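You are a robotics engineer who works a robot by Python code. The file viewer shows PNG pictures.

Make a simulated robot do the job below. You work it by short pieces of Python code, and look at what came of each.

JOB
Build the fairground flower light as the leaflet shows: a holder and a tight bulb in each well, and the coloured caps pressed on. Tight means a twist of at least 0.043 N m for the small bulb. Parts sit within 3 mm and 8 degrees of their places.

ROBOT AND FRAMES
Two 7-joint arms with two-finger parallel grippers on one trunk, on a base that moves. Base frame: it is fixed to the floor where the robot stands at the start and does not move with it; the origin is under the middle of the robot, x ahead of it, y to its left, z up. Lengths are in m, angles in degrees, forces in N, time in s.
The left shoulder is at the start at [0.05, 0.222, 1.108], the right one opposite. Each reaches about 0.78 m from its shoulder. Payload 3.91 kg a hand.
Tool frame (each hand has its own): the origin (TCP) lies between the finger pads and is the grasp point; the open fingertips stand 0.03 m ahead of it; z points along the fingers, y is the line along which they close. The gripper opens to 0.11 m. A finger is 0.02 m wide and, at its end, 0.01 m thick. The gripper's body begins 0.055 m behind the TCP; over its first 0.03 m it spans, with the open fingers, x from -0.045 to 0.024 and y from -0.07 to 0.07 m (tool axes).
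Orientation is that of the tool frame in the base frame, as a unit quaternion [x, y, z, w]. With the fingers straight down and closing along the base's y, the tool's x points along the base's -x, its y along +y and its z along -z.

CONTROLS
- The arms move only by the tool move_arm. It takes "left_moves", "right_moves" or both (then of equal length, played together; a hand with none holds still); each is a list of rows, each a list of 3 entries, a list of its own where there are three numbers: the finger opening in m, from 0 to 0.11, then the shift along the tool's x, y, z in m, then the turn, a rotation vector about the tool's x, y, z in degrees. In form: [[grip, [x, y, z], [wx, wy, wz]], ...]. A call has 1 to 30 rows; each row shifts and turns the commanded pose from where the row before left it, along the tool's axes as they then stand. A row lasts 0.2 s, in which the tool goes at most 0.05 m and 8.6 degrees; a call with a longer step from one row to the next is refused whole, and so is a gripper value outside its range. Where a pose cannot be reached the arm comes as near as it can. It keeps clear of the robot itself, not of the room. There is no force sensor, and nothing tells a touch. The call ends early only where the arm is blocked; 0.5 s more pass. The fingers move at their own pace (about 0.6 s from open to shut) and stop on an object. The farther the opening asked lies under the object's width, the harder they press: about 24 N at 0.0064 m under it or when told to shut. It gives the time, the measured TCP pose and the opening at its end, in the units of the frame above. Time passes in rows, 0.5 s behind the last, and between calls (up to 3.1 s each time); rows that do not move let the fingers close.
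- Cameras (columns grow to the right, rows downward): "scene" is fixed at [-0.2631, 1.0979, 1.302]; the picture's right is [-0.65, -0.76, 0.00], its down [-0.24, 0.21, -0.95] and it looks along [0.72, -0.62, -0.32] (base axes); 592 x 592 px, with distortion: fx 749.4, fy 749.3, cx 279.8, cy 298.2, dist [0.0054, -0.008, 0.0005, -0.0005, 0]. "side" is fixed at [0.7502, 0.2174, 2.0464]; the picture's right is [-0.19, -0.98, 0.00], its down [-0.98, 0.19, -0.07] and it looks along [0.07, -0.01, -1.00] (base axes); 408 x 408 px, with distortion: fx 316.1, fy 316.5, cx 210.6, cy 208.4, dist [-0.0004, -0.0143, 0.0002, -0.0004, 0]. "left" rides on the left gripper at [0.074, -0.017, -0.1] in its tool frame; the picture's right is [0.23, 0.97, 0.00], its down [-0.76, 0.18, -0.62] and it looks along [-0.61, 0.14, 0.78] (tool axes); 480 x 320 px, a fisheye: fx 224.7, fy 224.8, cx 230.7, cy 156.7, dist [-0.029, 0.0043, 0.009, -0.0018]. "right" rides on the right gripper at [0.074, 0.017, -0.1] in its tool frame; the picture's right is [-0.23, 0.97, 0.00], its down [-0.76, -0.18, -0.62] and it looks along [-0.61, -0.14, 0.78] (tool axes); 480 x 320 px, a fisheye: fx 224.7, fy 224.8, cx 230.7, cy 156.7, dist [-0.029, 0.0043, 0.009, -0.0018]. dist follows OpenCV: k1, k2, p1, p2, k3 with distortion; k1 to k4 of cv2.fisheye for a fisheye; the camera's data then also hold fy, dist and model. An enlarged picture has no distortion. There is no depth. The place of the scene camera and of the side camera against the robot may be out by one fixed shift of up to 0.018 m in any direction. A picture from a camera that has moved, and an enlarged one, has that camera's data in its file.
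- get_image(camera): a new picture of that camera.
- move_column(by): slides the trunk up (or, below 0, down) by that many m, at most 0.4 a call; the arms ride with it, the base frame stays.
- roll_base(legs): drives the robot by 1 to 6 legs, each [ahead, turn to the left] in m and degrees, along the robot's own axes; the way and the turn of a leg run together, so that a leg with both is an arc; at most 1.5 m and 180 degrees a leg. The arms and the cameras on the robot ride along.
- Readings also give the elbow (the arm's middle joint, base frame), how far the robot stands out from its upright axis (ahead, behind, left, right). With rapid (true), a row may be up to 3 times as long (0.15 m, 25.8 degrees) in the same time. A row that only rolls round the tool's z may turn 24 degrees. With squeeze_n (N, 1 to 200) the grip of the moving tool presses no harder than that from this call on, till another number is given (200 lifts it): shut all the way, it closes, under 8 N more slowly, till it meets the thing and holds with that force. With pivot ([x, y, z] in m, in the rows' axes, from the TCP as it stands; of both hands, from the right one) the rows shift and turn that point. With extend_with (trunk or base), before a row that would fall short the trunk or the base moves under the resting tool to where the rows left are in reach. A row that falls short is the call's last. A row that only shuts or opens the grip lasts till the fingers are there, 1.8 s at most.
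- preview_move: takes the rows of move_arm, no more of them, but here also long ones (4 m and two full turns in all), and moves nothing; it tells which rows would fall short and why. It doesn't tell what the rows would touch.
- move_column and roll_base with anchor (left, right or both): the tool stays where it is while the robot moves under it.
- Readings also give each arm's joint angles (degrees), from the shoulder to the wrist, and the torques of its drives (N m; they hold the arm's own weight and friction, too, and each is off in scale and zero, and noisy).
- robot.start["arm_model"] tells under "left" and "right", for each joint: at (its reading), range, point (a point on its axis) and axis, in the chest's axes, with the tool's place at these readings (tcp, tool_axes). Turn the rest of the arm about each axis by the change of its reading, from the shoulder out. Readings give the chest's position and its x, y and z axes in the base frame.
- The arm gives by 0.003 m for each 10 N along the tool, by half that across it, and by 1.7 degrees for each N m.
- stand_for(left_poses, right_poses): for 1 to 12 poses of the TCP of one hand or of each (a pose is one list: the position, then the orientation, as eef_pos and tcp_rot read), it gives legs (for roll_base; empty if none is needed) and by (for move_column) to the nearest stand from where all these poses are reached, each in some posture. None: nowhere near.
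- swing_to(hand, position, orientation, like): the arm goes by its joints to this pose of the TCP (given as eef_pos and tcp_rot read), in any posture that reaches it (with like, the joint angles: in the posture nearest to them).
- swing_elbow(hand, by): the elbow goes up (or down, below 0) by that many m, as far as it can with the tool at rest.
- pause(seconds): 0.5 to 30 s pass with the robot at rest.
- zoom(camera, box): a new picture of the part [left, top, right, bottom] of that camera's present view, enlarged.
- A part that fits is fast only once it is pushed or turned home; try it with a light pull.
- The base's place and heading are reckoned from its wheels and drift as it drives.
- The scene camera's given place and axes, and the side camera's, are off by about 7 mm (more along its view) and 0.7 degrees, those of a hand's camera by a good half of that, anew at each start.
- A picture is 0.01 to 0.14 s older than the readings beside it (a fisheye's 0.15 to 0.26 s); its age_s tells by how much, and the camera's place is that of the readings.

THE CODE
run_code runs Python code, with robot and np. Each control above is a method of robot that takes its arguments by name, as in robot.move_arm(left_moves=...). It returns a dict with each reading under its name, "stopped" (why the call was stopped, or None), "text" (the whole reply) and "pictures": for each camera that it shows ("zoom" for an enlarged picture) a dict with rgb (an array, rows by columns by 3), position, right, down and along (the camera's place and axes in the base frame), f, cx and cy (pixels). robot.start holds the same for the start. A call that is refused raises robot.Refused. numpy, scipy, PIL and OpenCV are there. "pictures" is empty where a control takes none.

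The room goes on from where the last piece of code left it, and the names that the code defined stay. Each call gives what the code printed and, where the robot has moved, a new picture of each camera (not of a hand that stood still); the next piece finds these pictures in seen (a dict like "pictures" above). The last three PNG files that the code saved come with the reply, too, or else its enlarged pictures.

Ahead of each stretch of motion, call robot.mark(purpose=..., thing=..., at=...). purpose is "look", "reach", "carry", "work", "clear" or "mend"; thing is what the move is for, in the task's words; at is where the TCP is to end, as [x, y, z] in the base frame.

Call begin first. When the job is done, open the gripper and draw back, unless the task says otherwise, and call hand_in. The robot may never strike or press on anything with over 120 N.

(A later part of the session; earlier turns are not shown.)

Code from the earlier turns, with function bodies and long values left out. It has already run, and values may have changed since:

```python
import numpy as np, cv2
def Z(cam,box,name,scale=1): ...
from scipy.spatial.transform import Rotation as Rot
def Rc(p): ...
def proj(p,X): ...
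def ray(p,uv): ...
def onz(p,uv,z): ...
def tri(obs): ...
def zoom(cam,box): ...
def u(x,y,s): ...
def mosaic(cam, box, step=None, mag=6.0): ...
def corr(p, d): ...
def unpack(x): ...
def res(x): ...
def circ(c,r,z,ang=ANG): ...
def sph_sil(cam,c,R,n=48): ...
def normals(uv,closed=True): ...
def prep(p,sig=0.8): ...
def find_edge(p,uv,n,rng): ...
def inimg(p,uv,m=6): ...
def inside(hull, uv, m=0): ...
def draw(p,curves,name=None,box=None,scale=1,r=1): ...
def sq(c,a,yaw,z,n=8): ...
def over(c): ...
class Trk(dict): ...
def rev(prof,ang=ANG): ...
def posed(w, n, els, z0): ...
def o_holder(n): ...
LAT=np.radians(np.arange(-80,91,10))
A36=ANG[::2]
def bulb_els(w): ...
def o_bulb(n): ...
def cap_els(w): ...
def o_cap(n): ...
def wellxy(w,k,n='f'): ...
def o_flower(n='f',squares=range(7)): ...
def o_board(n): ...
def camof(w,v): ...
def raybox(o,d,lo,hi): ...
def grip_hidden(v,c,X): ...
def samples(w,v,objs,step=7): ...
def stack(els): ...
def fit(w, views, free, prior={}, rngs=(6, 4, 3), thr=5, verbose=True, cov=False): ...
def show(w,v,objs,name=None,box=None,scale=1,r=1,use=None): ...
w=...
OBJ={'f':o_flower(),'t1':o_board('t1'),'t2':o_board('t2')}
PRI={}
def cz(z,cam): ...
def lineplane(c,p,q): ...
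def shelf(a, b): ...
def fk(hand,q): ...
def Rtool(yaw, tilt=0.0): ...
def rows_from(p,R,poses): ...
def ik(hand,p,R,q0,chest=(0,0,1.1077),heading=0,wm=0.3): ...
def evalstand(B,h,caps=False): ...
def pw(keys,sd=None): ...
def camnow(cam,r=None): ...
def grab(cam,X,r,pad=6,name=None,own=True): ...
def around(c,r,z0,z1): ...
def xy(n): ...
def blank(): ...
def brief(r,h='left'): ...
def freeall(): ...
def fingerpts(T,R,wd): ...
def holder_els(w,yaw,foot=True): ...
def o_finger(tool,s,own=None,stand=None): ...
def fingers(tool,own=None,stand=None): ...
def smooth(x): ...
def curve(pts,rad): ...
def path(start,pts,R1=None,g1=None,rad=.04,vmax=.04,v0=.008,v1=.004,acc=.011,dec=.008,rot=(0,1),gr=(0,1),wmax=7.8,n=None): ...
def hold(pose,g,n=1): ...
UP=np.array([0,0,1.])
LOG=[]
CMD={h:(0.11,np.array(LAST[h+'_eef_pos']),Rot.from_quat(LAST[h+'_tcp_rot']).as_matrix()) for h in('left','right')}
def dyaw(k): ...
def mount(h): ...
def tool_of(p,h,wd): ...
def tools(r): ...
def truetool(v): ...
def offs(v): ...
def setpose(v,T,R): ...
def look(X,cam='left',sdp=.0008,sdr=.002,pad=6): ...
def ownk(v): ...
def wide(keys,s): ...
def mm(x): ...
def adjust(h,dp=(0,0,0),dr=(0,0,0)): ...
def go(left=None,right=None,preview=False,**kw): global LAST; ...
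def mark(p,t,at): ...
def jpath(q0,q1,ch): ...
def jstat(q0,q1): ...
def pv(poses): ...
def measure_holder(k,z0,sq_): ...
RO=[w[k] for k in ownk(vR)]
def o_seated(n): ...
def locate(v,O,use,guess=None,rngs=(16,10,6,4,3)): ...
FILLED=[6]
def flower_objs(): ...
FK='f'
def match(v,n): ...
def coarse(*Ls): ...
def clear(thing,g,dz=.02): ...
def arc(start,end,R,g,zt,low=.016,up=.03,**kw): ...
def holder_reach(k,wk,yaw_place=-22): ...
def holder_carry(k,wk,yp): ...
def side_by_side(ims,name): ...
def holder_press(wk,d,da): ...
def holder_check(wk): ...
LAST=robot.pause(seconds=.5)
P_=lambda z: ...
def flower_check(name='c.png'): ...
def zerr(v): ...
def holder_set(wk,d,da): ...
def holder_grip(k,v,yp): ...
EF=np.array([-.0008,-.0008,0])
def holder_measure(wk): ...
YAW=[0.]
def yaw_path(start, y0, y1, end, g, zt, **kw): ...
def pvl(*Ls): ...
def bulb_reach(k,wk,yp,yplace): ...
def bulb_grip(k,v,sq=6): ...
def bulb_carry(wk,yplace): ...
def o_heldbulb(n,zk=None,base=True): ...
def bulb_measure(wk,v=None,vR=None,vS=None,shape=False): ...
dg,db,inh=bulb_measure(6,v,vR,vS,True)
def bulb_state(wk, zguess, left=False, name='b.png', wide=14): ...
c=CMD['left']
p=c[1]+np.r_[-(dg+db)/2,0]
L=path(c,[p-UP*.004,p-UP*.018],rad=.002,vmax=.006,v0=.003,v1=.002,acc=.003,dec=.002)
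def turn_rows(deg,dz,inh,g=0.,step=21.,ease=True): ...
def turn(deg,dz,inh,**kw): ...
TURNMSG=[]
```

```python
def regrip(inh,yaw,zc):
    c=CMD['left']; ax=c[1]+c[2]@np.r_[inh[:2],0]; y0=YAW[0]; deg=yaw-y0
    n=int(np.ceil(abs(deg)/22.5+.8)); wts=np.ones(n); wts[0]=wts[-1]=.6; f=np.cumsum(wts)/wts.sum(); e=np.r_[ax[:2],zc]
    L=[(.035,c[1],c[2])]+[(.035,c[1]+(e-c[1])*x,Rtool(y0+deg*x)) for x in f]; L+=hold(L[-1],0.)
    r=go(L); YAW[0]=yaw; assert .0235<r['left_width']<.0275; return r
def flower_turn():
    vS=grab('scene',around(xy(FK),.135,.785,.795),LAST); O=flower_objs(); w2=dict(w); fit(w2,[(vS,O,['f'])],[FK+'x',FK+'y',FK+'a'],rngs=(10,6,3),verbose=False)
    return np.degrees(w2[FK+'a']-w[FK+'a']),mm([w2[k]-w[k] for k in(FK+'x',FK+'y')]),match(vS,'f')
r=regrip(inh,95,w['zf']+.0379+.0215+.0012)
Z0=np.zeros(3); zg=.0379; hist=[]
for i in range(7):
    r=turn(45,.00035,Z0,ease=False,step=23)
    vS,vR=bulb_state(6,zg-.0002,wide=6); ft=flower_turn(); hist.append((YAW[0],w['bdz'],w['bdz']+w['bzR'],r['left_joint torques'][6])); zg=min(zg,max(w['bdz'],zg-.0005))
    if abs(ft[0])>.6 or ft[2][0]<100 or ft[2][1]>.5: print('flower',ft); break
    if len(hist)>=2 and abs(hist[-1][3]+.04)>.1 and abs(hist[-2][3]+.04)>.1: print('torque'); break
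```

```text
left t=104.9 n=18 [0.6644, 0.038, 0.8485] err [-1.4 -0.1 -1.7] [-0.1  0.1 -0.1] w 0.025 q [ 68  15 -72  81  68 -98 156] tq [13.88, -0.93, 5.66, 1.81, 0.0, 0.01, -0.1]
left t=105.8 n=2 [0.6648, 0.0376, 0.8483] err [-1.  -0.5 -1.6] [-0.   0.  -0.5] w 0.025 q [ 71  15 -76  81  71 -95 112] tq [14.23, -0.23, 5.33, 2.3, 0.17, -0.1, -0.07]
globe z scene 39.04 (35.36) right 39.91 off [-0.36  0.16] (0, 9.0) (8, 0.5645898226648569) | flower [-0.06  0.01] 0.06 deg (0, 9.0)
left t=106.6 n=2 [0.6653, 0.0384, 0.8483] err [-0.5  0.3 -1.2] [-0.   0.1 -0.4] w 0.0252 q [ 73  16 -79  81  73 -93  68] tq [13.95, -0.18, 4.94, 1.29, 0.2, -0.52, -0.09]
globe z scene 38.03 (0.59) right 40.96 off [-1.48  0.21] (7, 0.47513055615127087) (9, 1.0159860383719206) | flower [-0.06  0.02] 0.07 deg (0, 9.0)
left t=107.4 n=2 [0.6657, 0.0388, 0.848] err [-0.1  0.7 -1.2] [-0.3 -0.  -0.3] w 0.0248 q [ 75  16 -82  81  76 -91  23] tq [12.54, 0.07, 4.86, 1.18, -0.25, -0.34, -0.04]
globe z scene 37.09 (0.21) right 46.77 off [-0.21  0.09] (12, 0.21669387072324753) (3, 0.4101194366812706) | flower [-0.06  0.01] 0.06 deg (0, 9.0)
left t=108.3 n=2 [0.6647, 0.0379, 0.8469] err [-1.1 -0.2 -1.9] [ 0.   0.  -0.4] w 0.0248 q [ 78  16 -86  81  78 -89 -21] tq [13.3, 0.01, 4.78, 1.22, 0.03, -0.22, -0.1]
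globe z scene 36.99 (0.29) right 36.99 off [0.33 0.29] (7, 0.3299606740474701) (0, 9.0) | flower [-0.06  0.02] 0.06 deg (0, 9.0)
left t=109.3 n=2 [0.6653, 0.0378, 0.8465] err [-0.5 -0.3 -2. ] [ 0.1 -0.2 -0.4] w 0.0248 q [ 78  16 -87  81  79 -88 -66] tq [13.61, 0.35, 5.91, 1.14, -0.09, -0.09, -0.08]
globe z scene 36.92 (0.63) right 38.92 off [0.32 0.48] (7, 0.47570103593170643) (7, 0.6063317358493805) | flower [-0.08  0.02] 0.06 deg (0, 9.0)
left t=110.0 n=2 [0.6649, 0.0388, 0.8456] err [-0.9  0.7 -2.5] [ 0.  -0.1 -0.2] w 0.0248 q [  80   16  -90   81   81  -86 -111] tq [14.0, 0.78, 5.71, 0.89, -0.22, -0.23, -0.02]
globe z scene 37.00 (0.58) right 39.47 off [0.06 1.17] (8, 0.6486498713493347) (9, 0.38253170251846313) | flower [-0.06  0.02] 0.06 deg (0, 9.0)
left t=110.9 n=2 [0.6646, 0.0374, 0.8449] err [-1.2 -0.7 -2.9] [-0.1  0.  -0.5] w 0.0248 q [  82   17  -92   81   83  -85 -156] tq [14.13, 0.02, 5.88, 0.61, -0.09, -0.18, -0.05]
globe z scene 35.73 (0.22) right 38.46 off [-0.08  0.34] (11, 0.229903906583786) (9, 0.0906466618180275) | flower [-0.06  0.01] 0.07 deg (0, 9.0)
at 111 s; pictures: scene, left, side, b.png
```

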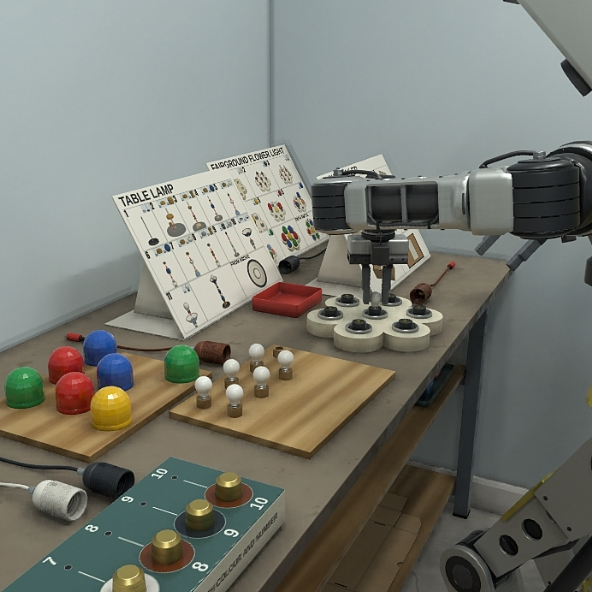

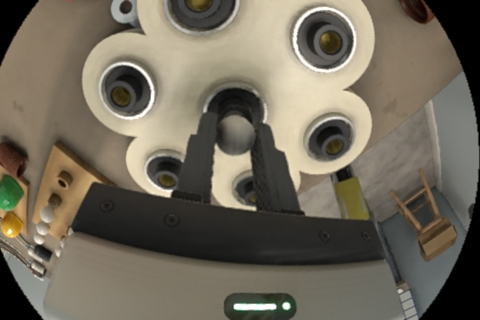

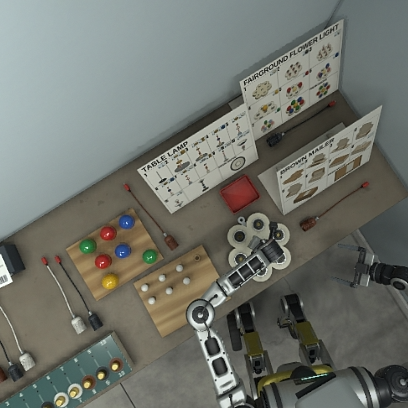

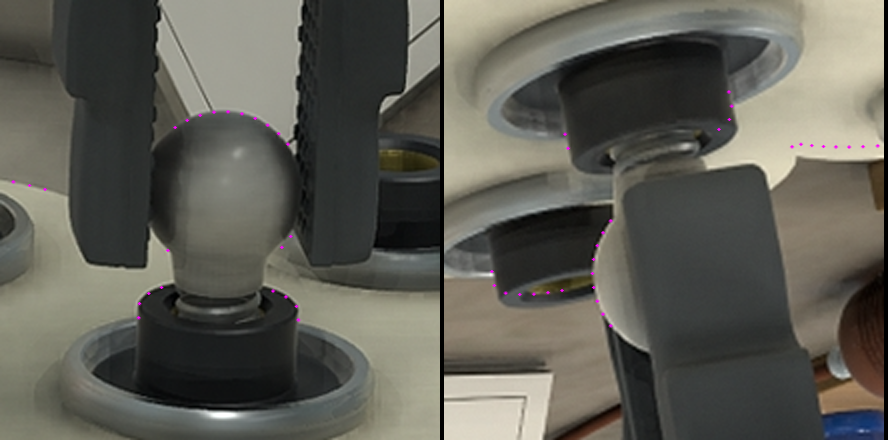

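```python
v=look(around(xy(FK),.125,w['zf'],w['zf']+.016),sdp=.003,sdr=.02); O=flower_objs(); w[v['own']+'5']=.12
PRI[v['own']+'5']=(.1,.2)
best=None
for a0 in np.arange(0,.3,.02):
    w[v['own']+'5']=a0
    for j in range(5): w[v['own']+str(j)]=[-.001,0,-.002,0,0][j]
    fit(w,[(v,O,['f'])],ownk(v),PRI,rngs=(16,8,4),verbose=False); m=match(v,'f')
    if best is None or m[0]/(m[1]+.2)>best[0]: best=(m[0]/(m[1]+.2),[w[k] for k in ownk(v)],m)
for k,x in zip(ownk(v),best[1]): w[k]=x
print(best); c=camof(w,v); ims=[]
for k in(4,5):
    q=xy('h%d'%k); zt=w['zf']+.0161
    cv=[(proj(c,circ(q,.0075,zt-dd)[::2]),col) for dd,col in((.0012,(255,0,255)),(.012,(255,0,0)),(.015,(0,255,0)),(.018,(0,128,255)))]
    uv=proj(c,np.r_[q,zt])[0]; ims.append(draw(v,cv,None,[uv[0]-130,uv[1]-150,uv[0]+130,uv[1]+110],2.3,1.3))
side_by_side(ims,'a.png')
```

```text
(409.18863330158007, [np.float64(-0.0011408217770601306), np.float64(8.85751968848287e-05), np.float64(-0.0017855419348901385), np.float64(-0.002355336358262523), np.float64(0.0016023419832725035), np.float64(0.07121870313467418)], (157, 0.18368612229824066))
at 111 s; pictures: a.png
```

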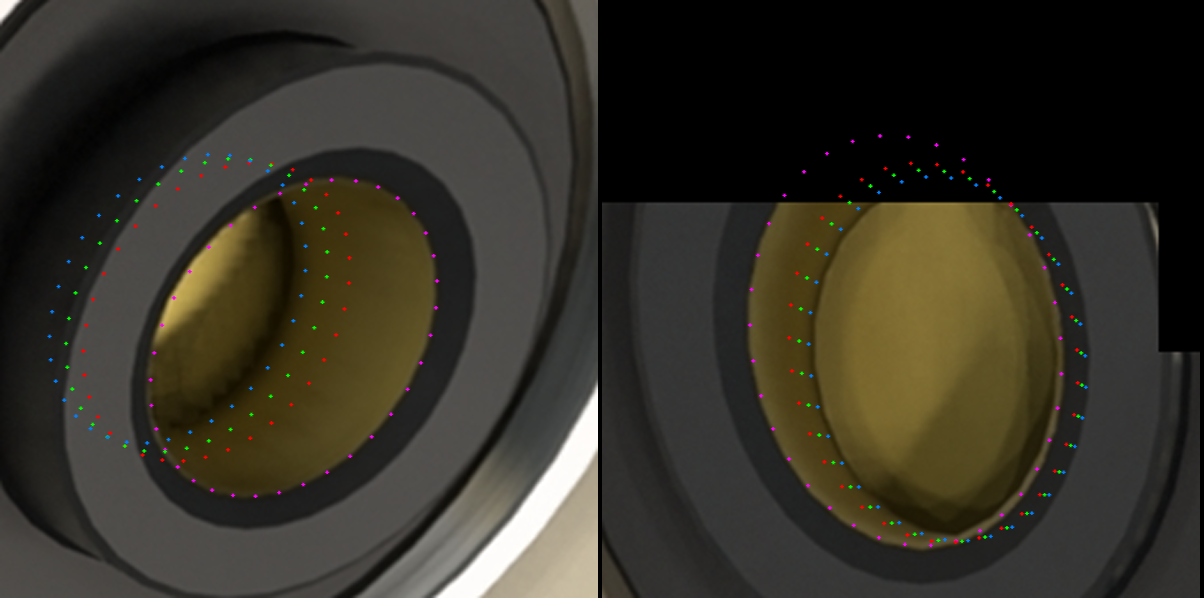

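```python
vR=grab('right',around(xy(FK),.135,.785,.80),LAST); O=flower_objs()
for j in range(6): PRI[vR['own']+str(j)]=(0,.003)
fit(w,[(vR,O,['f'])],ownk(vR),PRI,rngs=(16,10,6,3)); RT=truetool(vR); print(RT[0],CMD['right'][1])
def rlook(X):
    vR=grab('right',X,LAST); setpose(vR,*RT); vR['tools'][1]=(RT[0],RT[1],LAST['right_width'])
    for j in range(6): PRI[vR['own']+str(j)]=(0,.001)
    return vR
def bulb_state(wk,zguess,name='b.png',wide=10):
    r=LAST; q=xy('h%d'%wk); O=flower_objs()
    vS=grab('scene',np.vstack([around(xy(FK),.135,.785,.795),around(q,.03,.79,.86)]),r); vR=rlook(around(q,.04,.79,.85))
    w.update(bdx=q[0],bdy=q[1],bdz=zguess,bdrx=0.,bdry=0.,bzR=0.)
    OS={**O,'bd':o_heldbulb('bd',None,False)}; OR={**O,'bd':o_heldbulb('bd','bzR',False)}
    w2=dict(w); fit(w2,[(vS,OS,['f'])],[FK+'x',FK+'y',FK+'a'],rngs=(10,6,3),verbose=False); mf=match(vS,'f'); ang=np.degrees(w2[FK+'a']-w[FK+'a'])
    fit(w,[(vR,OR,[n for n in O if n!='h%d'%wk])],ownk(vR),PRI,rngs=(8,5,3),verbose=False)
    s=fit(w,[(vS,OS,['bd']),(vR,OR,['bd'])],['bdx','bdy','bdz','bzR'],{'bdx':(q[0],.0005),'bdy':(q[1],.0005),'bzR':(0,.0004)},rngs=(wide,6,4,3),verbose=False)
    print('  globe z %.2f (%.2f) right %.2f'%(w['bdz']*1e3,s['bdz']*1e3,(w['bdz']+w['bzR'])*1e3),'off',mm(xy('bd')-q),match(vS,'bd')[0],match(vR,'bd')[0],'| flower',mm([w2[k]-w[k] for k in(FK+'x',FK+'y')]),'%.2f deg'%ang,mf[0],round(mf[1],2))
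    if name:
        uv=proj(camof(w,vS),np.r_[q,.82])[0]; ur=proj(camof(w,vR),np.r_[q,.82])[0]
        side_by_side([show(w,vS,OS,None,box=[uv[0]-100,uv[1]-100,uv[0]+100,uv[1]+100],scale=2),show(w,vR,OR,None,box=[ur[0]-100,ur[1]-100,ur[0]+100,ur[1]+100],scale=2)],name)
    return abs(ang)<.6 and mf[0]>80 and mf[1]<.5
r=regrip(Z0,95,w['zf']+.0357+.0215+.0015)
zg=.0357
for i,dg_ in enumerate((90,90,70,70)):
    r=turn(dg_,.0029*dg_/360+(.0004 if i==0 else 0),Z0); zg-=.0028*dg_/360
    ok=bulb_state(6,zg)
    if not ok or abs(r['left_joint torques'][6]+.05)>.12: break
```

```text
[('right91', 191, 0.14)]
[ 0.5599 -0.2304  0.8998] [ 0.56   -0.2306  0.8994]
left t=115.8 n=17 [0.6645, 0.0372, 0.8446] err [-1.3 -0.9 -3.7] [-0.1  0.2  0.1] w 0.0248 q [ 68  14 -72  81  67 -98 156] tq [13.78, -0.71, 5.51, 2.41, 0.0, 0.03, -0.02]
left t=117.4 n=6 [0.6653, 0.037, 0.8461] err [-0.5 -1.1 -1.1] [ 0.1  0.1 -0.3] w 0.0248 q [ 73  16 -80  81  73 -93  68] tq [14.01, 0.18, 4.99, 1.58, 0.22, -0.31, -0.05]
  globe z 35.38 (0.29) right 35.48 off [-1.09 -0.3 ] 9 12 | flower [-0.07  0.02] 0.07 deg 226 0.2
left t=118.9 n=6 [0.665, 0.0378, 0.844] err [-0.8 -0.3 -2.5] [ 0.1 -0.2 -0.2] w 0.0248 q [ 78  16 -86  81  78 -88 -21] tq [13.51, 0.61, 4.8, 1.0, -0.02, -0.21, -0.02]
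  globe z 34.75 (0.28) right 35.03 off [-0.4   0.75] 6 9 | flower [-0.06  0.01] 0.06 deg 224 0.19
left t=120.2 n=5 [0.6652, 0.0375, 0.8439] err [-0.6 -0.6 -2. ] [ 0.  -0.1 -0.3] w 0.025 q [ 79  16 -89  81  80 -86 -91] tq [14.04, 0.2, 5.59, 1.09, -0.07, -0.1, -0.05]
  globe z 34.50 (0.44) right 34.49 off [-0.28  0.53] 5 11 | flower [-0.06  0.02] 0.07 deg 226 0.19
left t=121.5 n=5 [0.6654, 0.0381, 0.8442] err [-0.4  0.  -1.2] [-0.  -0.  -0.3] w 0.025 q [  82   16  -92   81   83  -84 -160] tq [14.46, 0.12, 6.06, 0.79, 0.02, 0.16, -0.05]
  globe z 33.55 (0.21) right 33.71 off [0.17 0.24] 11 9 | flower [-0.06  0.02] 0.06 deg 222 0.19
at 121 s; pictures: scene, left, side, b.png
```

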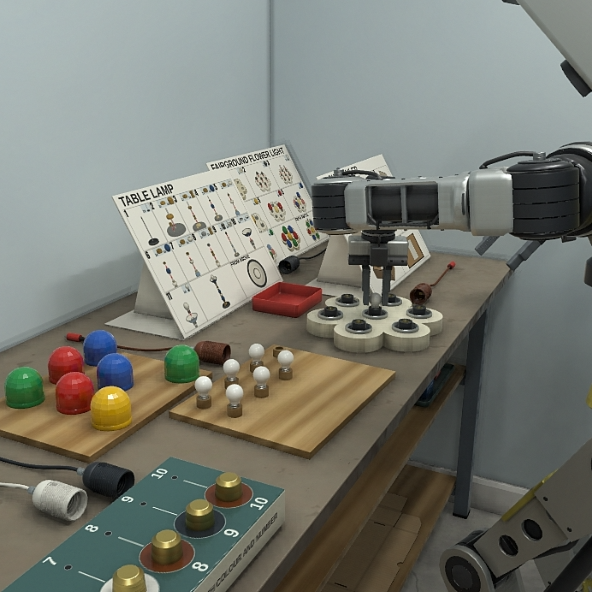

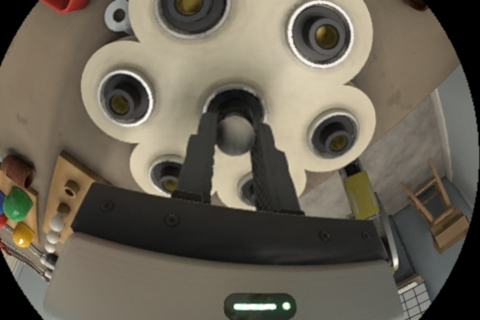

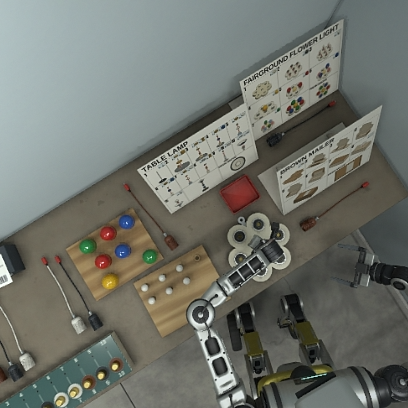

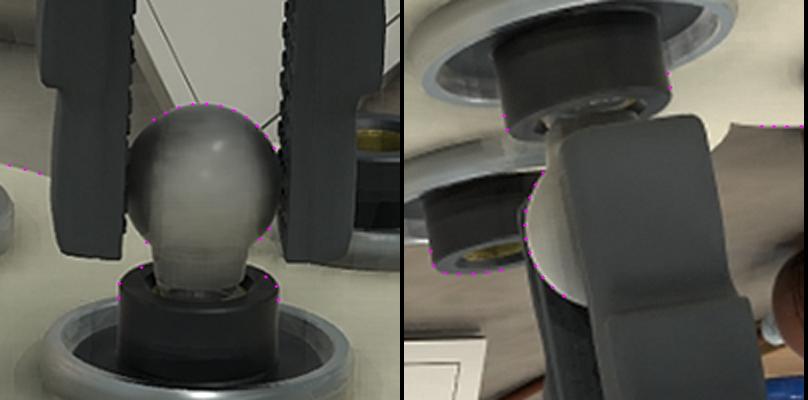

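```python
r=regrip(Z0,50,w['zf']+.0335+.0215+.0015)
zg=.0335; n_hi=0
for i in range(6):
    r=turn(45,.00033+(.0003 if i==0 else 0),Z0,ease=False,step=23); zg=max(zg-.0003,.0322)
    ok=bulb_state(6,zg)
    n_hi=n_hi+1 if abs(r['left_joint torques'][6]+.05)>.08 else 0
    if not ok or n_hi>=2: break
```

```text
left t=126.0 n=16 [0.665, 0.0373, 0.8444] err [-0.8 -0.8 -1.7] [ 0.1  0.  -0.2] w 0.0252 q [ 71  15 -77  80  71 -94 112] tq [13.82, -0.89, 5.67, 1.85, -0.07, 0.03, 0.01]
left t=126.9 n=2 [0.6648, 0.0377, 0.8442] err [-1.  -0.4 -1.3] [-0.1 -0.1 -0.5] w 0.0252 q [ 73  16 -80  81  73 -93  68] tq [14.14, 0.16, 5.2, 1.77, 0.1, -0.14, -0.09]
  globe z 33.44 (0.39) right 33.51 off [-0.35  0.18] 5 9 | flower [-0.06  0.01] 0.06 deg 225 0.18
left t=127.7 n=2 [0.6652, 0.0378, 0.844] err [-0.6 -0.3 -1.2] [ 0.   0.  -0.5] w 0.0252 q [ 76  16 -84  81  76 -90  23] tq [14.53, -0.57, 5.38, 1.06, 0.12, -0.24, -0.09]
  globe z 32.87 (0.20) right 33.00 off [-0.43  0.48] 13 8 | flower [-0.07  0.02] 0.06 deg 226 0.19
left t=128.5 n=2 [0.6655, 0.0387, 0.8428] err [-0.3  0.6 -2. ] [ 0.   0.  -0.2] w 0.025 q [ 78  16 -86  81  78 -88 -21] tq [14.59, -1.26, 5.49, 1.02, 0.04, 0.02, -0.16]
  globe z 32.26 (0.23) right 32.34 off [-0.11 -0.35] 8 10 | flower [-0.06  0.01] 0.07 deg 229 0.19
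left t=129.3 n=2 [0.6651, 0.0382, 0.8429] err [-0.7  0.1 -1.6] [ 0.  -0.1 -0.4] w 0.0249 q [ 78  16 -88  81  79 -87 -66] tq [14.28, -0.77, 5.69, 0.74, 0.12, 0.0, -0.12]
  globe z 32.75 (0.43) right 32.67 off [-0.51  0.41] 4 10 | flower [-0.07  0.02] 0.06 deg 234 0.2
left t=130.0 n=2 [0.665, 0.0378, 0.8422] err [-0.8 -0.3 -2. ] [-0.2 -0.1 -0.3] w 0.025 q [  80   16  -90   81   81  -85 -110] tq [13.55, 0.69, 4.89, 1.13, 0.08, -0.38, -0.08]
  globe z 32.84 (0.48) right 32.91 off [-0.99  0.38] 6 10 | flower [-0.06  0.02] 0.06 deg 230 0.19
left t=130.8 n=2 [0.6636, 0.0387, 0.8407] err [-2.2  0.6 -3.2] [ 0.1  0.3 -0.2] w 0.025 q [  80   16  -91   80   82  -85 -156] tq [13.98, 0.19, 5.58, 0.84, -0.13, 0.0, -0.11]
  globe z 32.41 (0.20) right 32.46 off [-0.2   0.26] 12 9 | flower [-0.06  0.02] 0.07 deg 222 0.19
at 131 s; pictures: scene, left, side, b.png
```

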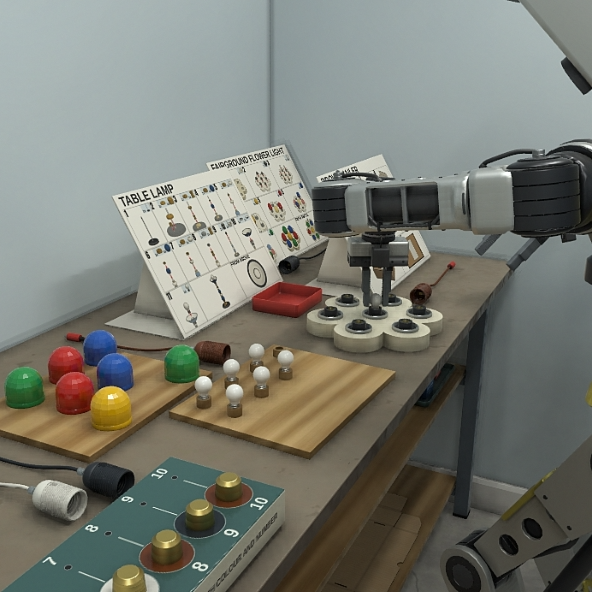

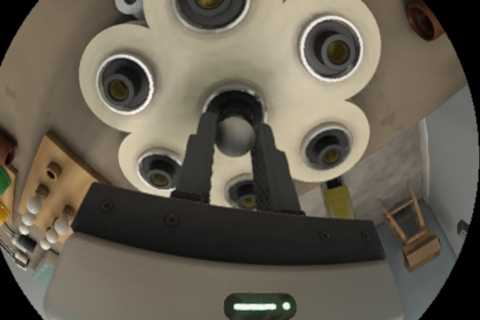

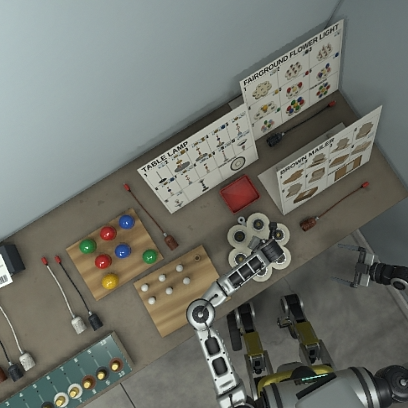

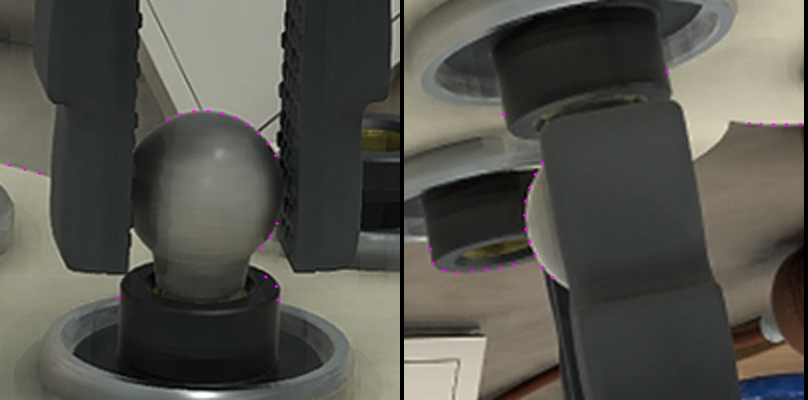

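```python
t7=[x[7][6] for x in LOG if x[0]=='left' and x[1]<94]; print('free wrist torque %.3f sd %.3f n %d'%(np.mean(t7),np.std(t7),len(t7)))
def regrip(inh,yaw,zc,**kw):
    c=CMD['left']; ax=c[1]+c[2]@np.r_[inh[:2],0]; y0=YAW[0]; deg=yaw-y0
    n=int(np.ceil(abs(deg)/22.5+.8)); wts=np.ones(n); wts[0]=wts[-1]=.6; f=np.cumsum(wts)/wts.sum(); e=np.r_[ax[:2],zc]
    L=[(.035,c[1],c[2])]+[(.035,c[1]+(e-c[1])*x,Rtool(y0+deg*x)) for x in f]; L+=hold(L[-1],0.)
    r=go(L,**kw); YAW[0]=yaw; assert .022<r['left_width']<.0275; return r
r=regrip(Z0,YAW[0]+75,w['zf']+.0324+.0215+.0015,squeeze_n=12)
for i in range(3):
    r=turn(25,.0002,Z0,ease=False,step=13)
    ok=bulb_state(6,.0324)
    if not ok: break
```

```text
free wrist torque -0.041 sd 0.036 n 45
left t=133.8 n=7 [0.6644, 0.0375, 0.8443] err [-1.4 -0.6 -0.7] [-0.3  0.  -0.2] w 0.0248 q [ 79  17 -89  81  80 -86 -81] tq [14.24, -0.55, 5.68, 0.96, -0.04, -0.03, -0.05]
left t=134.6 n=2 [0.6649, 0.0372, 0.8429] err [-0.9 -0.9 -1.9] [-0.   0.1  0.1] w 0.0249 q [  80   16  -89   80   81  -86 -106] tq [13.82, -0.43, 5.55, 0.96, 0.11, -0.61, -0.21]
  globe z 32.91 (0.36) right 32.97 off [-0.6   0.11] 8 11 | flower [-0.06  0.02] 0.06 deg 228 0.19
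left t=135.4 n=2 [0.6649, 0.0371, 0.8436] err [-0.9 -1.  -1. ] [-0.1  0.2  0.1] w 0.0249 q [  81   16  -91   81   82  -85 -130] tq [14.05, 0.91, 5.36, 0.76, -0.32, -0.3, -0.11]
  globe z 32.60 (0.30) right 32.59 off [-0.53  0.23] 11 5 | flower [-0.07  0.02] 0.06 deg 224 0.19
left t=136.3 n=2 [0.6647, 0.0393, 0.8423] err [-1.1  1.2 -2.1] [-0.1 -0.1  0.1] w 0.0248 q [  81   17  -91   81   82  -84 -155] tq [13.97, -0.34, 5.65, 0.47, -0.23, -0.24, -0.17]
  globe z 32.40 (0.21) right 32.43 off [-0.22  0.26] 9 9 | flower [-0.06  0.02] 0.06 deg 225 0.19
at 136 s; pictures: scene, side, b.png
```

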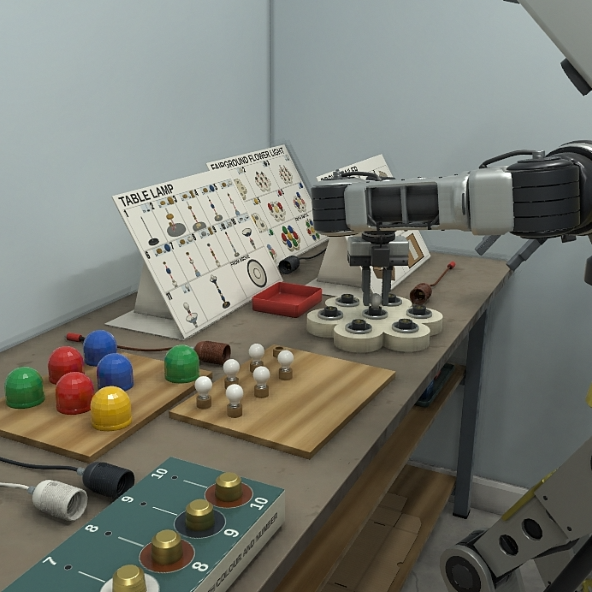

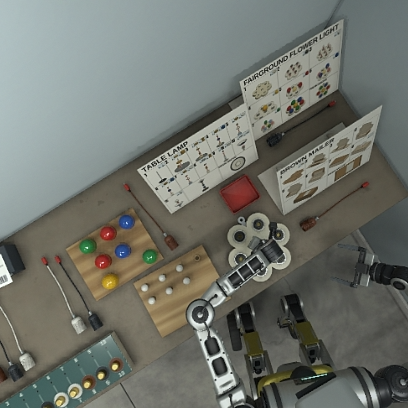

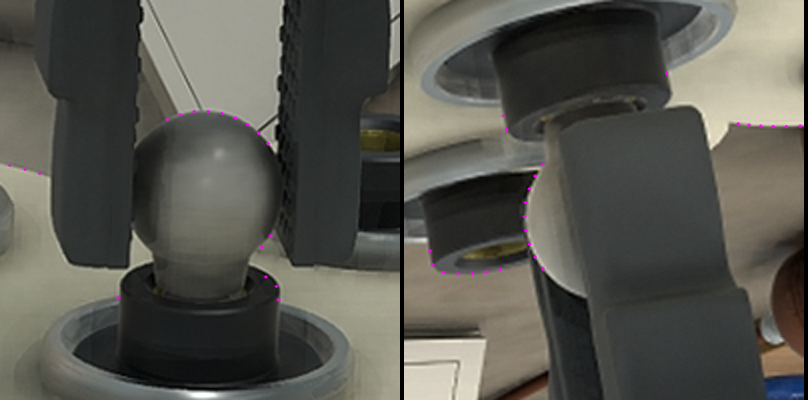

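```python
BULBS=[6]; w.update(b6x=w['bdx'],b6y=w['bdy'],b6z=.0324)
def flower_objs():
    O={'f':o_flower(FK,[k for k in range(7) if k not in FILLED])}
    for k in FILLED:
        if k in BULBS:
            if ('b',k) not in FO: FO['b',k]=(lambda n:(lambda w:posed(w,n,[('hull',rev([(w['rb']*np.cos(t)+1e-6,w['rb']*np.sin(t)) for t in LAT],A36)),('occ',rev([(.008,-.009),(.013,-.016),(.02,-.03)],A36))],w['zf'])))('b%d'%k)
            O['b%d'%k]=FO['b',k]
        else: O['h%d'%k]=o_seated('h%d'%k)
    return O
FO={}
OFF7={6:61,5:43,4:57,0:47,3:75,2:78,1:63}
def bulb_reach(k,wk):
    n='B%d'%k; g=np.r_[xy(n),w['zb']+.022]; yplace=153-OFF7[wk]; yp=(YAW[0]+yplace)/2+5
    L=yaw_path(CMD['left'],YAW[0],yp,g+UP*.030,.040,.897,v0=.012,rot=(0,.93))
    L2=yaw_path((0,g,Rtool(yp)),yp,yplace,np.r_[wellxy(w,wk,FK),.868],0,.91)
    t=pvl(L,[(0,g,Rtool(yp))],L2); assert t.startswith('every'),t
    mark('reach','bulb',g); r=go(L); YAW[0]=yp
    v=look(around(xy(n),.075,w['zt'],w['zt']+.04),sdp=.003,sdr=.003)
    locate(v,OBJ,None,[-.0005,0,.001]); m=match(v,n); print(n,m); show(w,v,OBJ,'a.png',scale=.35)
    assert m[0]>25 and m[1]<.7,'bulb not where expected'
    return v
def yaw_path(start,y0,y1,end,g,zt,**kw):
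    p=start[1]; pts=[]; up=kw.pop('up',.03); low=kw.pop('low',.016); rot=kw.pop('rot',(.05,.85)); wmax=kw.pop('wmax',8.2)
    if p[2]<zt-.004: pts.append([p[0],p[1],zt]); rad=[(min(up,zt-p[2]),.06)]
    else: rad=[]
    pts+=[[end[0],end[1],zt],end]; rad.append((.07,max(zt-end[2]-low,.005)))
    a=dict(rad=rad,v1=.003,dec=.007,rot=rot,gr=(.1,.7),vmax=.045); a.update(kw)
    k=max(1.,abs(y1-y0)/100.)
    L=path((start[0],p,Rtool(0)),pts,Rtool((y1-y0)/k),g,wmax=wmax/k,**a)
    return [(gg,pp,Rtool(y0+k*np.degrees(np.arctan2(-R[0,1],R[1,1])))) for gg,pp,R in L]
def bulb_carry(wk):
    yplace=153-OFF7[wk]; tg=np.r_[xy('h%d'%wk)-EF[:2],.869]
    L=yaw_path(CMD['left'],YAW[0],yplace,tg,0,.912,up=.05,low=.018,rot=(.07,.92),v0=.005,acc=.008)
    assert len(L)<=30,len(L)
    t=pv(L); assert t.startswith('every'),t
    mark('carry','bulb to its holder',tg-UP*.018); r=go(L); YAW[0]=yplace
def clear_bulb(thing):
    c=CMD['left']; mark('clear',thing,c[1]+UP*.03); y=YAW[0]
    r=go([(.04,c[1],c[2])]+[(.04,c[1]+UP*z,Rtool(y+a)) for z,a in((.007,4),(.018,12),(.03,20))]); YAW[0]=y+20
EF=np.array([-.0006,-.0005,0])
clear_bulb('first bulb')
v=bulb_reach(5,5)
```

```text
left t=137.9 n=4 [0.6641, 0.038, 0.8736] err [-1.7 -0.1 -0.8] [-0.1  0.1  0.1] w 0.0395 q [  84   17  -90   82   85  -87 -135] tq [13.7, -0.23, 5.93, 0.16, -0.07, 0.06, -0.08]
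left t=142.8 n=23 [0.5911, 0.3392, 0.8565] err [ 0.1  0.2 -2.2] [ 0.2  0.2 -0.2] w 0.0395 q [ 77  70 -86 108  83 -84  -3] tq [9.1, 2.47, 5.89, 0.93, -0.04, 0.03, -0.05]
located left118: n 130 med 0.16 px, tool-cmd [-0.13  0.31  1.26] [ 0.18  0.19 -0.14]
B5 (50, 0.14137834310531616)
at 143 s; pictures: scene, left, side, a.png
```

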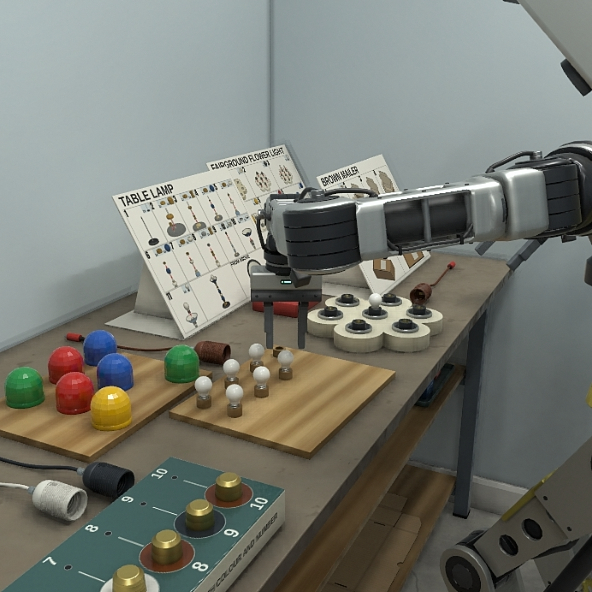

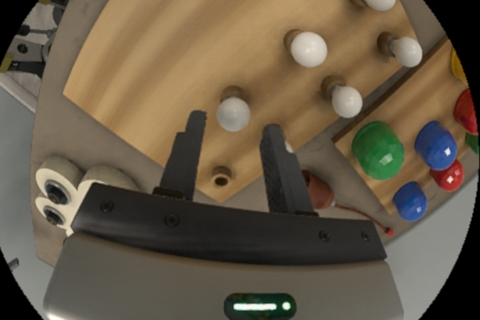

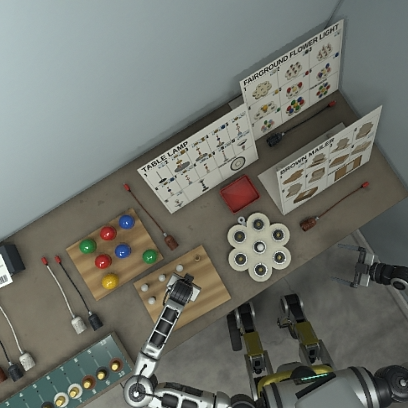

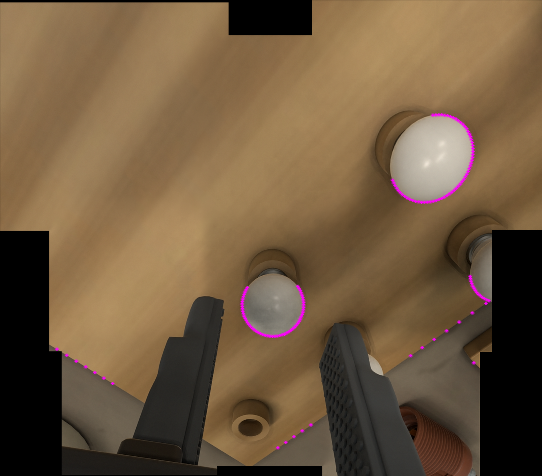

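```python
def bulb_measure(wk):
    r=LAST; hn='h%d'%wk; O=flower_objs(); q=xy(hn)
    v=look(np.vstack([around(q,.06,w['zf'],w['zf']+.05),around(xy(FK),.125,w['zf'],w['zf'])]),sdp=.003,sdr=.004); vR=rlook(around(q,.045,.79,.86)); vS=grab('scene',around(q,.03,.795,.86),r)
    c=CMD['left']; w.update(bdx=c[1][0],bdy=c[1][1],bdz=c[1][2]-.0215-w['zf'],bdrx=0.,bdry=0.,bzR=0.,bzS=0.)
    OL={**O,'bd':o_heldbulb('bd')}; OR={**O,'bd':o_heldbulb('bd','bzR')}; OS={**O,'bd':o_heldbulb('bd','bzS')}
    locate(v,OL,list(O),EF+[0,0,.001]); m=match(v,'f'); assert m[0]>50 and m[1]<.6,('flower',m)
    fit(w,[(v,OL,[hn])],[hn+'x',hn+'y'],{hn+'x':(q[0],.0005),hn+'y':(q[1],.0005)},rngs=(6,3),verbose=False); print('bore moved',mm(xy(hn)-q),match(v,hn)); q=xy(hn)
    T,R=truetool(v); o=T+R@[0,0,.0215]
    w.update(bdx=o[0],bdy=o[1],bdz=o[2]-w['zf'],bzS=c[1][2]-.0015-T[2])
    fit(w,[(vR,OR,list(O))],ownk(vR),PRI,rngs=(8,5,3),verbose=False)
    P={**PRI,'bdz':(w['bdz'],.001),'bdrx':(0,.03),'bdry':(0,.03),'bzR':(0,.002),'bzS':(w['bzS'],.002)}
    fit(w,[(v,OL,['bd'])],['bdx','bdy','bdz'],P,rngs=(20,12,6,3),verbose=False)
    s=fit(w,[(v,OL,['bd']),(vR,OR,['bd']),(vS,OS,['bd'])],['bdx','bdy','bdz','bdrx','bdry','bzR','bzS'],P,rngs=(8,6,4,3),verbose=False)
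    c0=np.r_[xy('bd'),w['bdz']+w['zf']]; ax=Rot.from_rotvec([w['bdrx'],w['bdry'],0]).apply([0,0,-1]); tip=c0+ax*.03; inh=R.T@(c0-T)
    print('globe-bore',mm(c0[:2]-q),'base-bore',mm(tip[:2]-q),'in hand',mm(inh),'zR zS',mm([w['bzR'],w['bzS']]),[(match(x,'bd')[0],round(match(x,'bd')[1],2)) for x in(v,vR,vS)])
    uv=proj(camof(w,v),np.r_[q,.83])[0]; ur=proj(camof(w,vR),np.r_[q,.83])[0]; us=proj(camof(w,vS),np.r_[q,.83])[0]
    side_by_side([show(w,v,OL,None,box=[uv[0]-200,uv[1]-220,uv[0]+200,uv[1]+260],scale=.66),show(w,vR,OR,None,box=[ur[0]-110,ur[1]-160,ur[0]+110,ur[1]+160]),show(w,vS,OS,None,box=[us[0]-110,us[1]-160,us[0]+110,us[1]+160])],'a.png')
    assert match(v,'bd')[0]>15 and match(v,'bd')[1]<.9
    dg,db=c0[:2]-q,tip[:2]-q
    assert np.linalg.norm(dg)<.003 and np.linalg.norm(dg-db)<.002 and abs(inh[2]-.0215)<.003
    return dg,db,inh
ZOFF=-.0015
def bulb_start(wk,dg,db,inh):
    c=CMD['left']; p=c[1]+np.r_[-(dg+db)/2,0]; e=np.r_[p[:2],w['zf']+.0392+inh[2]-ZOFF]
    r=go(path(c,[p-UP*.004,e],rad=.002,vmax=.006,v0=.003,v1=.002,acc=.003,dec=.002))
    mark('work','screw the bulb in',e-UP*.007)
    r=turn(310,.0019,inh); return bulb_state(wk,.0381)
def stroke(wk,deg,zg,name=None):
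    global INH
    regrip(INH,153-OFF7[wk] if deg>=300 or True else 0,w['zf']+zg+.0215-ZOFF); INH=Z0
    r=turn(deg,.00265*deg/360+.0003,Z0)
    ok=bulb_state(wk,max(zg-.00265*deg/360,.0324),name=name); assert ok,'flower'
    return w['bdz'],r['left_joint torques'][6]+.041
bulb_grip(5,v,12); bulb_carry(5); dg,db,INH=bulb_measure(5)
t=pv(turn_rows(310,0,INH)); assert t.startswith('every'),t
ok=bulb_start(5,dg,db,INH)
```

```text
bulb shift [-0.02  0.02]
left t=144.7 n=5 [0.5907, 0.3384, 0.8287] err [-0.5 -0.4 -1. ] [ 0.1  0.3 -0.2] w 0.0247 q [ 73  69 -87 106  81 -80  -3] tq [9.57, 1.84, 5.96, 0.55, 0.01, -0.03, 0.01]
left t=150.0 n=24 [0.752, 0.0236, 0.8662] err [-1.4 -0.3 -2.8] [-0.1 -0.1 -0.5] w 0.0246 q [ 83   1 -86  46  82 -88 154] tq [15.74, 0.1, 4.07, 0.79, -0.12, 0.14, 0.03]
located left119: n 297 med 0.23 px, tool-cmd [-1.01 -0.69 -1.29] [-0.07 -0.01 -0.35]
bore moved [-0.1   0.17] (41, 0.5285750795155764)
globe-bore [-0.36 -0.24] base-bore [-0.99 -0.17] in hand [-0.16 -0.   21.72] zR zS [ 0.24 -0.43] [(32, 0.16), (25, 0.2), (12, 0.74)]
left t=150.9 n=4 [0.7532, 0.0243, 0.8523] err [-0.9  0.2  0.2] [-0.1 -0.2 -0.5] w 0.0246 q [ 81   1 -86  45  81 -86 154] tq [13.89, -1.42, 3.25, 0.79, 0.04, 0.33, -0.02]
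left t=154.5 n=16 [0.7522, 0.0235, 0.8487] err [-2.  -0.7 -1.5] [ 0.1 -0.  -0.5] w 0.0246 q [  82    1  -91   44   85  -84 -157] tq [14.56, -0.06, 3.72, 0.39, -0.09, 0.04, -0.11]
  globe z 38.18 (0.29) right 38.21 off [-0.29  0.12] 10 5 | flower [-0.2   0.07] 0.03 deg 237 0.11
at 155 s; pictures: scene, left, side, a.png, b.png
```

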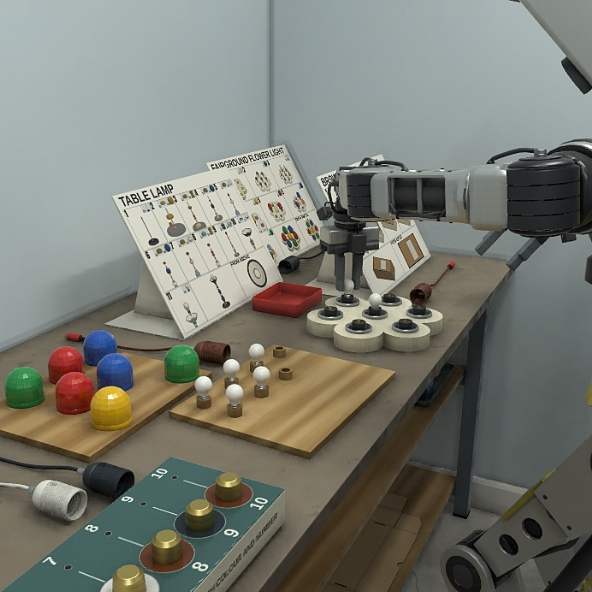

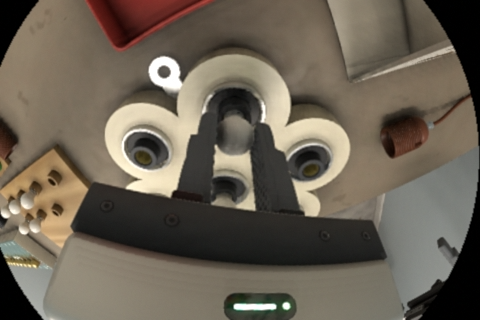

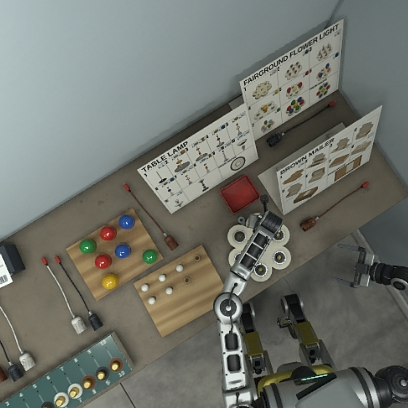

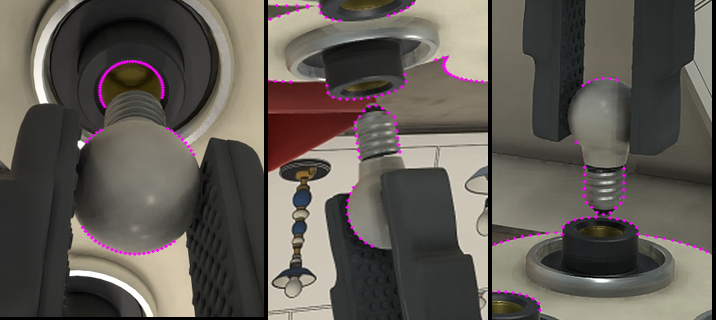

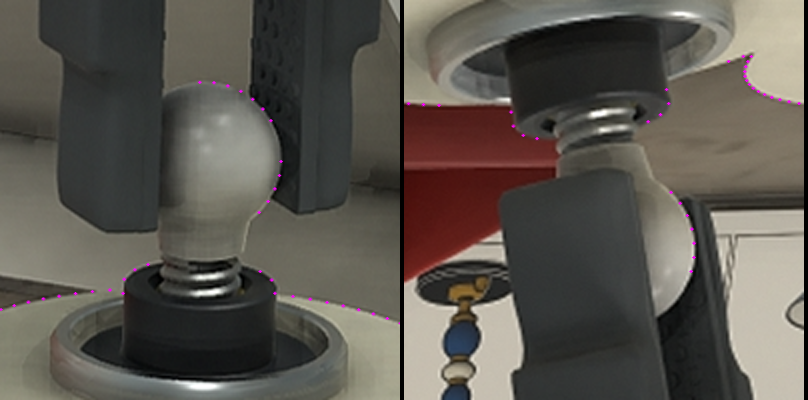

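```python
def bulb_finish(wk):
    z=w['bdz']; assert .0372<z<.0392,z
    z,t=stroke(wk,310,z); assert z<.0368,z
    z,t=stroke(wk,310,z); assert z<.0346,z
    deg=float(np.clip((z-.0324)/.00265*360+85,200,310))
    z,t=stroke(wk,deg,z,'b.png'); print('last stroke %.0f deg, z %.2f, wrist torque %.2f'%(deg,z*1e3,t))
    BULBS.append(wk); w['b%dx'%wk],w['b%dy'%wk],w['b%dz'%wk]=w['bdx'],w['bdy'],z; TQ[wk]=t
    return z,t
TQ={6:-.12}
z,t=bulb_finish(5)
```

```text
left t=159.1 n=17 [0.7545, 0.0247, 0.8488] err [ 0.5  0.4 -2. ] [ 0.1  0.2 -0.4] w 0.025 q [ 81   0 -86  43  82 -86 153] tq [14.65, -1.09, 3.7, 0.55, -0.12, 0.1, -0.1]
left t=162.8 n=16 [0.7531, 0.0229, 0.8477] err [-0.9 -1.4 -0.5] [-0.1  0.2 -0.3] w 0.0245 q [  82    0  -91   43   86  -84 -157] tq [14.61, -0.42, 3.07, 0.76, 0.06, -0.04, 0.01]
  globe z 35.78 (0.24) right 35.70 off [-0.31  0.25] 13 8 | flower [-0.2   0.07] 0.03 deg 237 0.1
left t=167.3 n=17 [0.754, 0.0237, 0.8455] err [-0.  -0.6 -2.9] [-0.1  0.1  0. ] w 0.0247 q [ 80   0 -85  44  80 -86 153] tq [16.17, -0.56, 3.89, 1.08, 0.01, 0.05, -0.01]
left t=171.0 n=16 [0.7516, 0.024, 0.8434] err [-2.4 -0.3 -2.4] [-0.  -0.  -0.1] w 0.0245 q [  82    1  -92   44   86  -83 -157] tq [15.56, 0.09, 4.43, 0.41, -0.12, 0.09, -0.05]
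  globe z 33.51 (0.25) right 33.51 off [-0.33  0.46] 11 7 | flower [-0.19  0.07] 0.03 deg 236 0.1
left t=175.8 n=17 [0.7534, 0.0238, 0.8426] err [-0.6 -0.5 -3.5] [-0.   0.2 -0.2] w 0.0244 q [ 80   0 -85  43  80 -86 153] tq [15.78, -0.16, 3.92, 1.39, -0.02, 0.06, -0.09]
left t=178.9 n=13 [0.7524, 0.0243, 0.8414] err [-1.6  0.  -2.7] [-0.3  0.1  0.2] w 0.0245 q [ 82   1 -91  44  85 -83 -82] tq [15.72, 0.0, 4.08, 0.33, -0.23, 0.08, -0.18]
  globe z 32.21 (0.40) right 32.22 off [-0.11  0.11] 5 12 | flower [-0.19  0.07] 0.03 deg 229 0.11
last stroke 236 deg, z 32.21, wrist torque -0.14
at 179 s; pictures: scene, left, side, b.png
```

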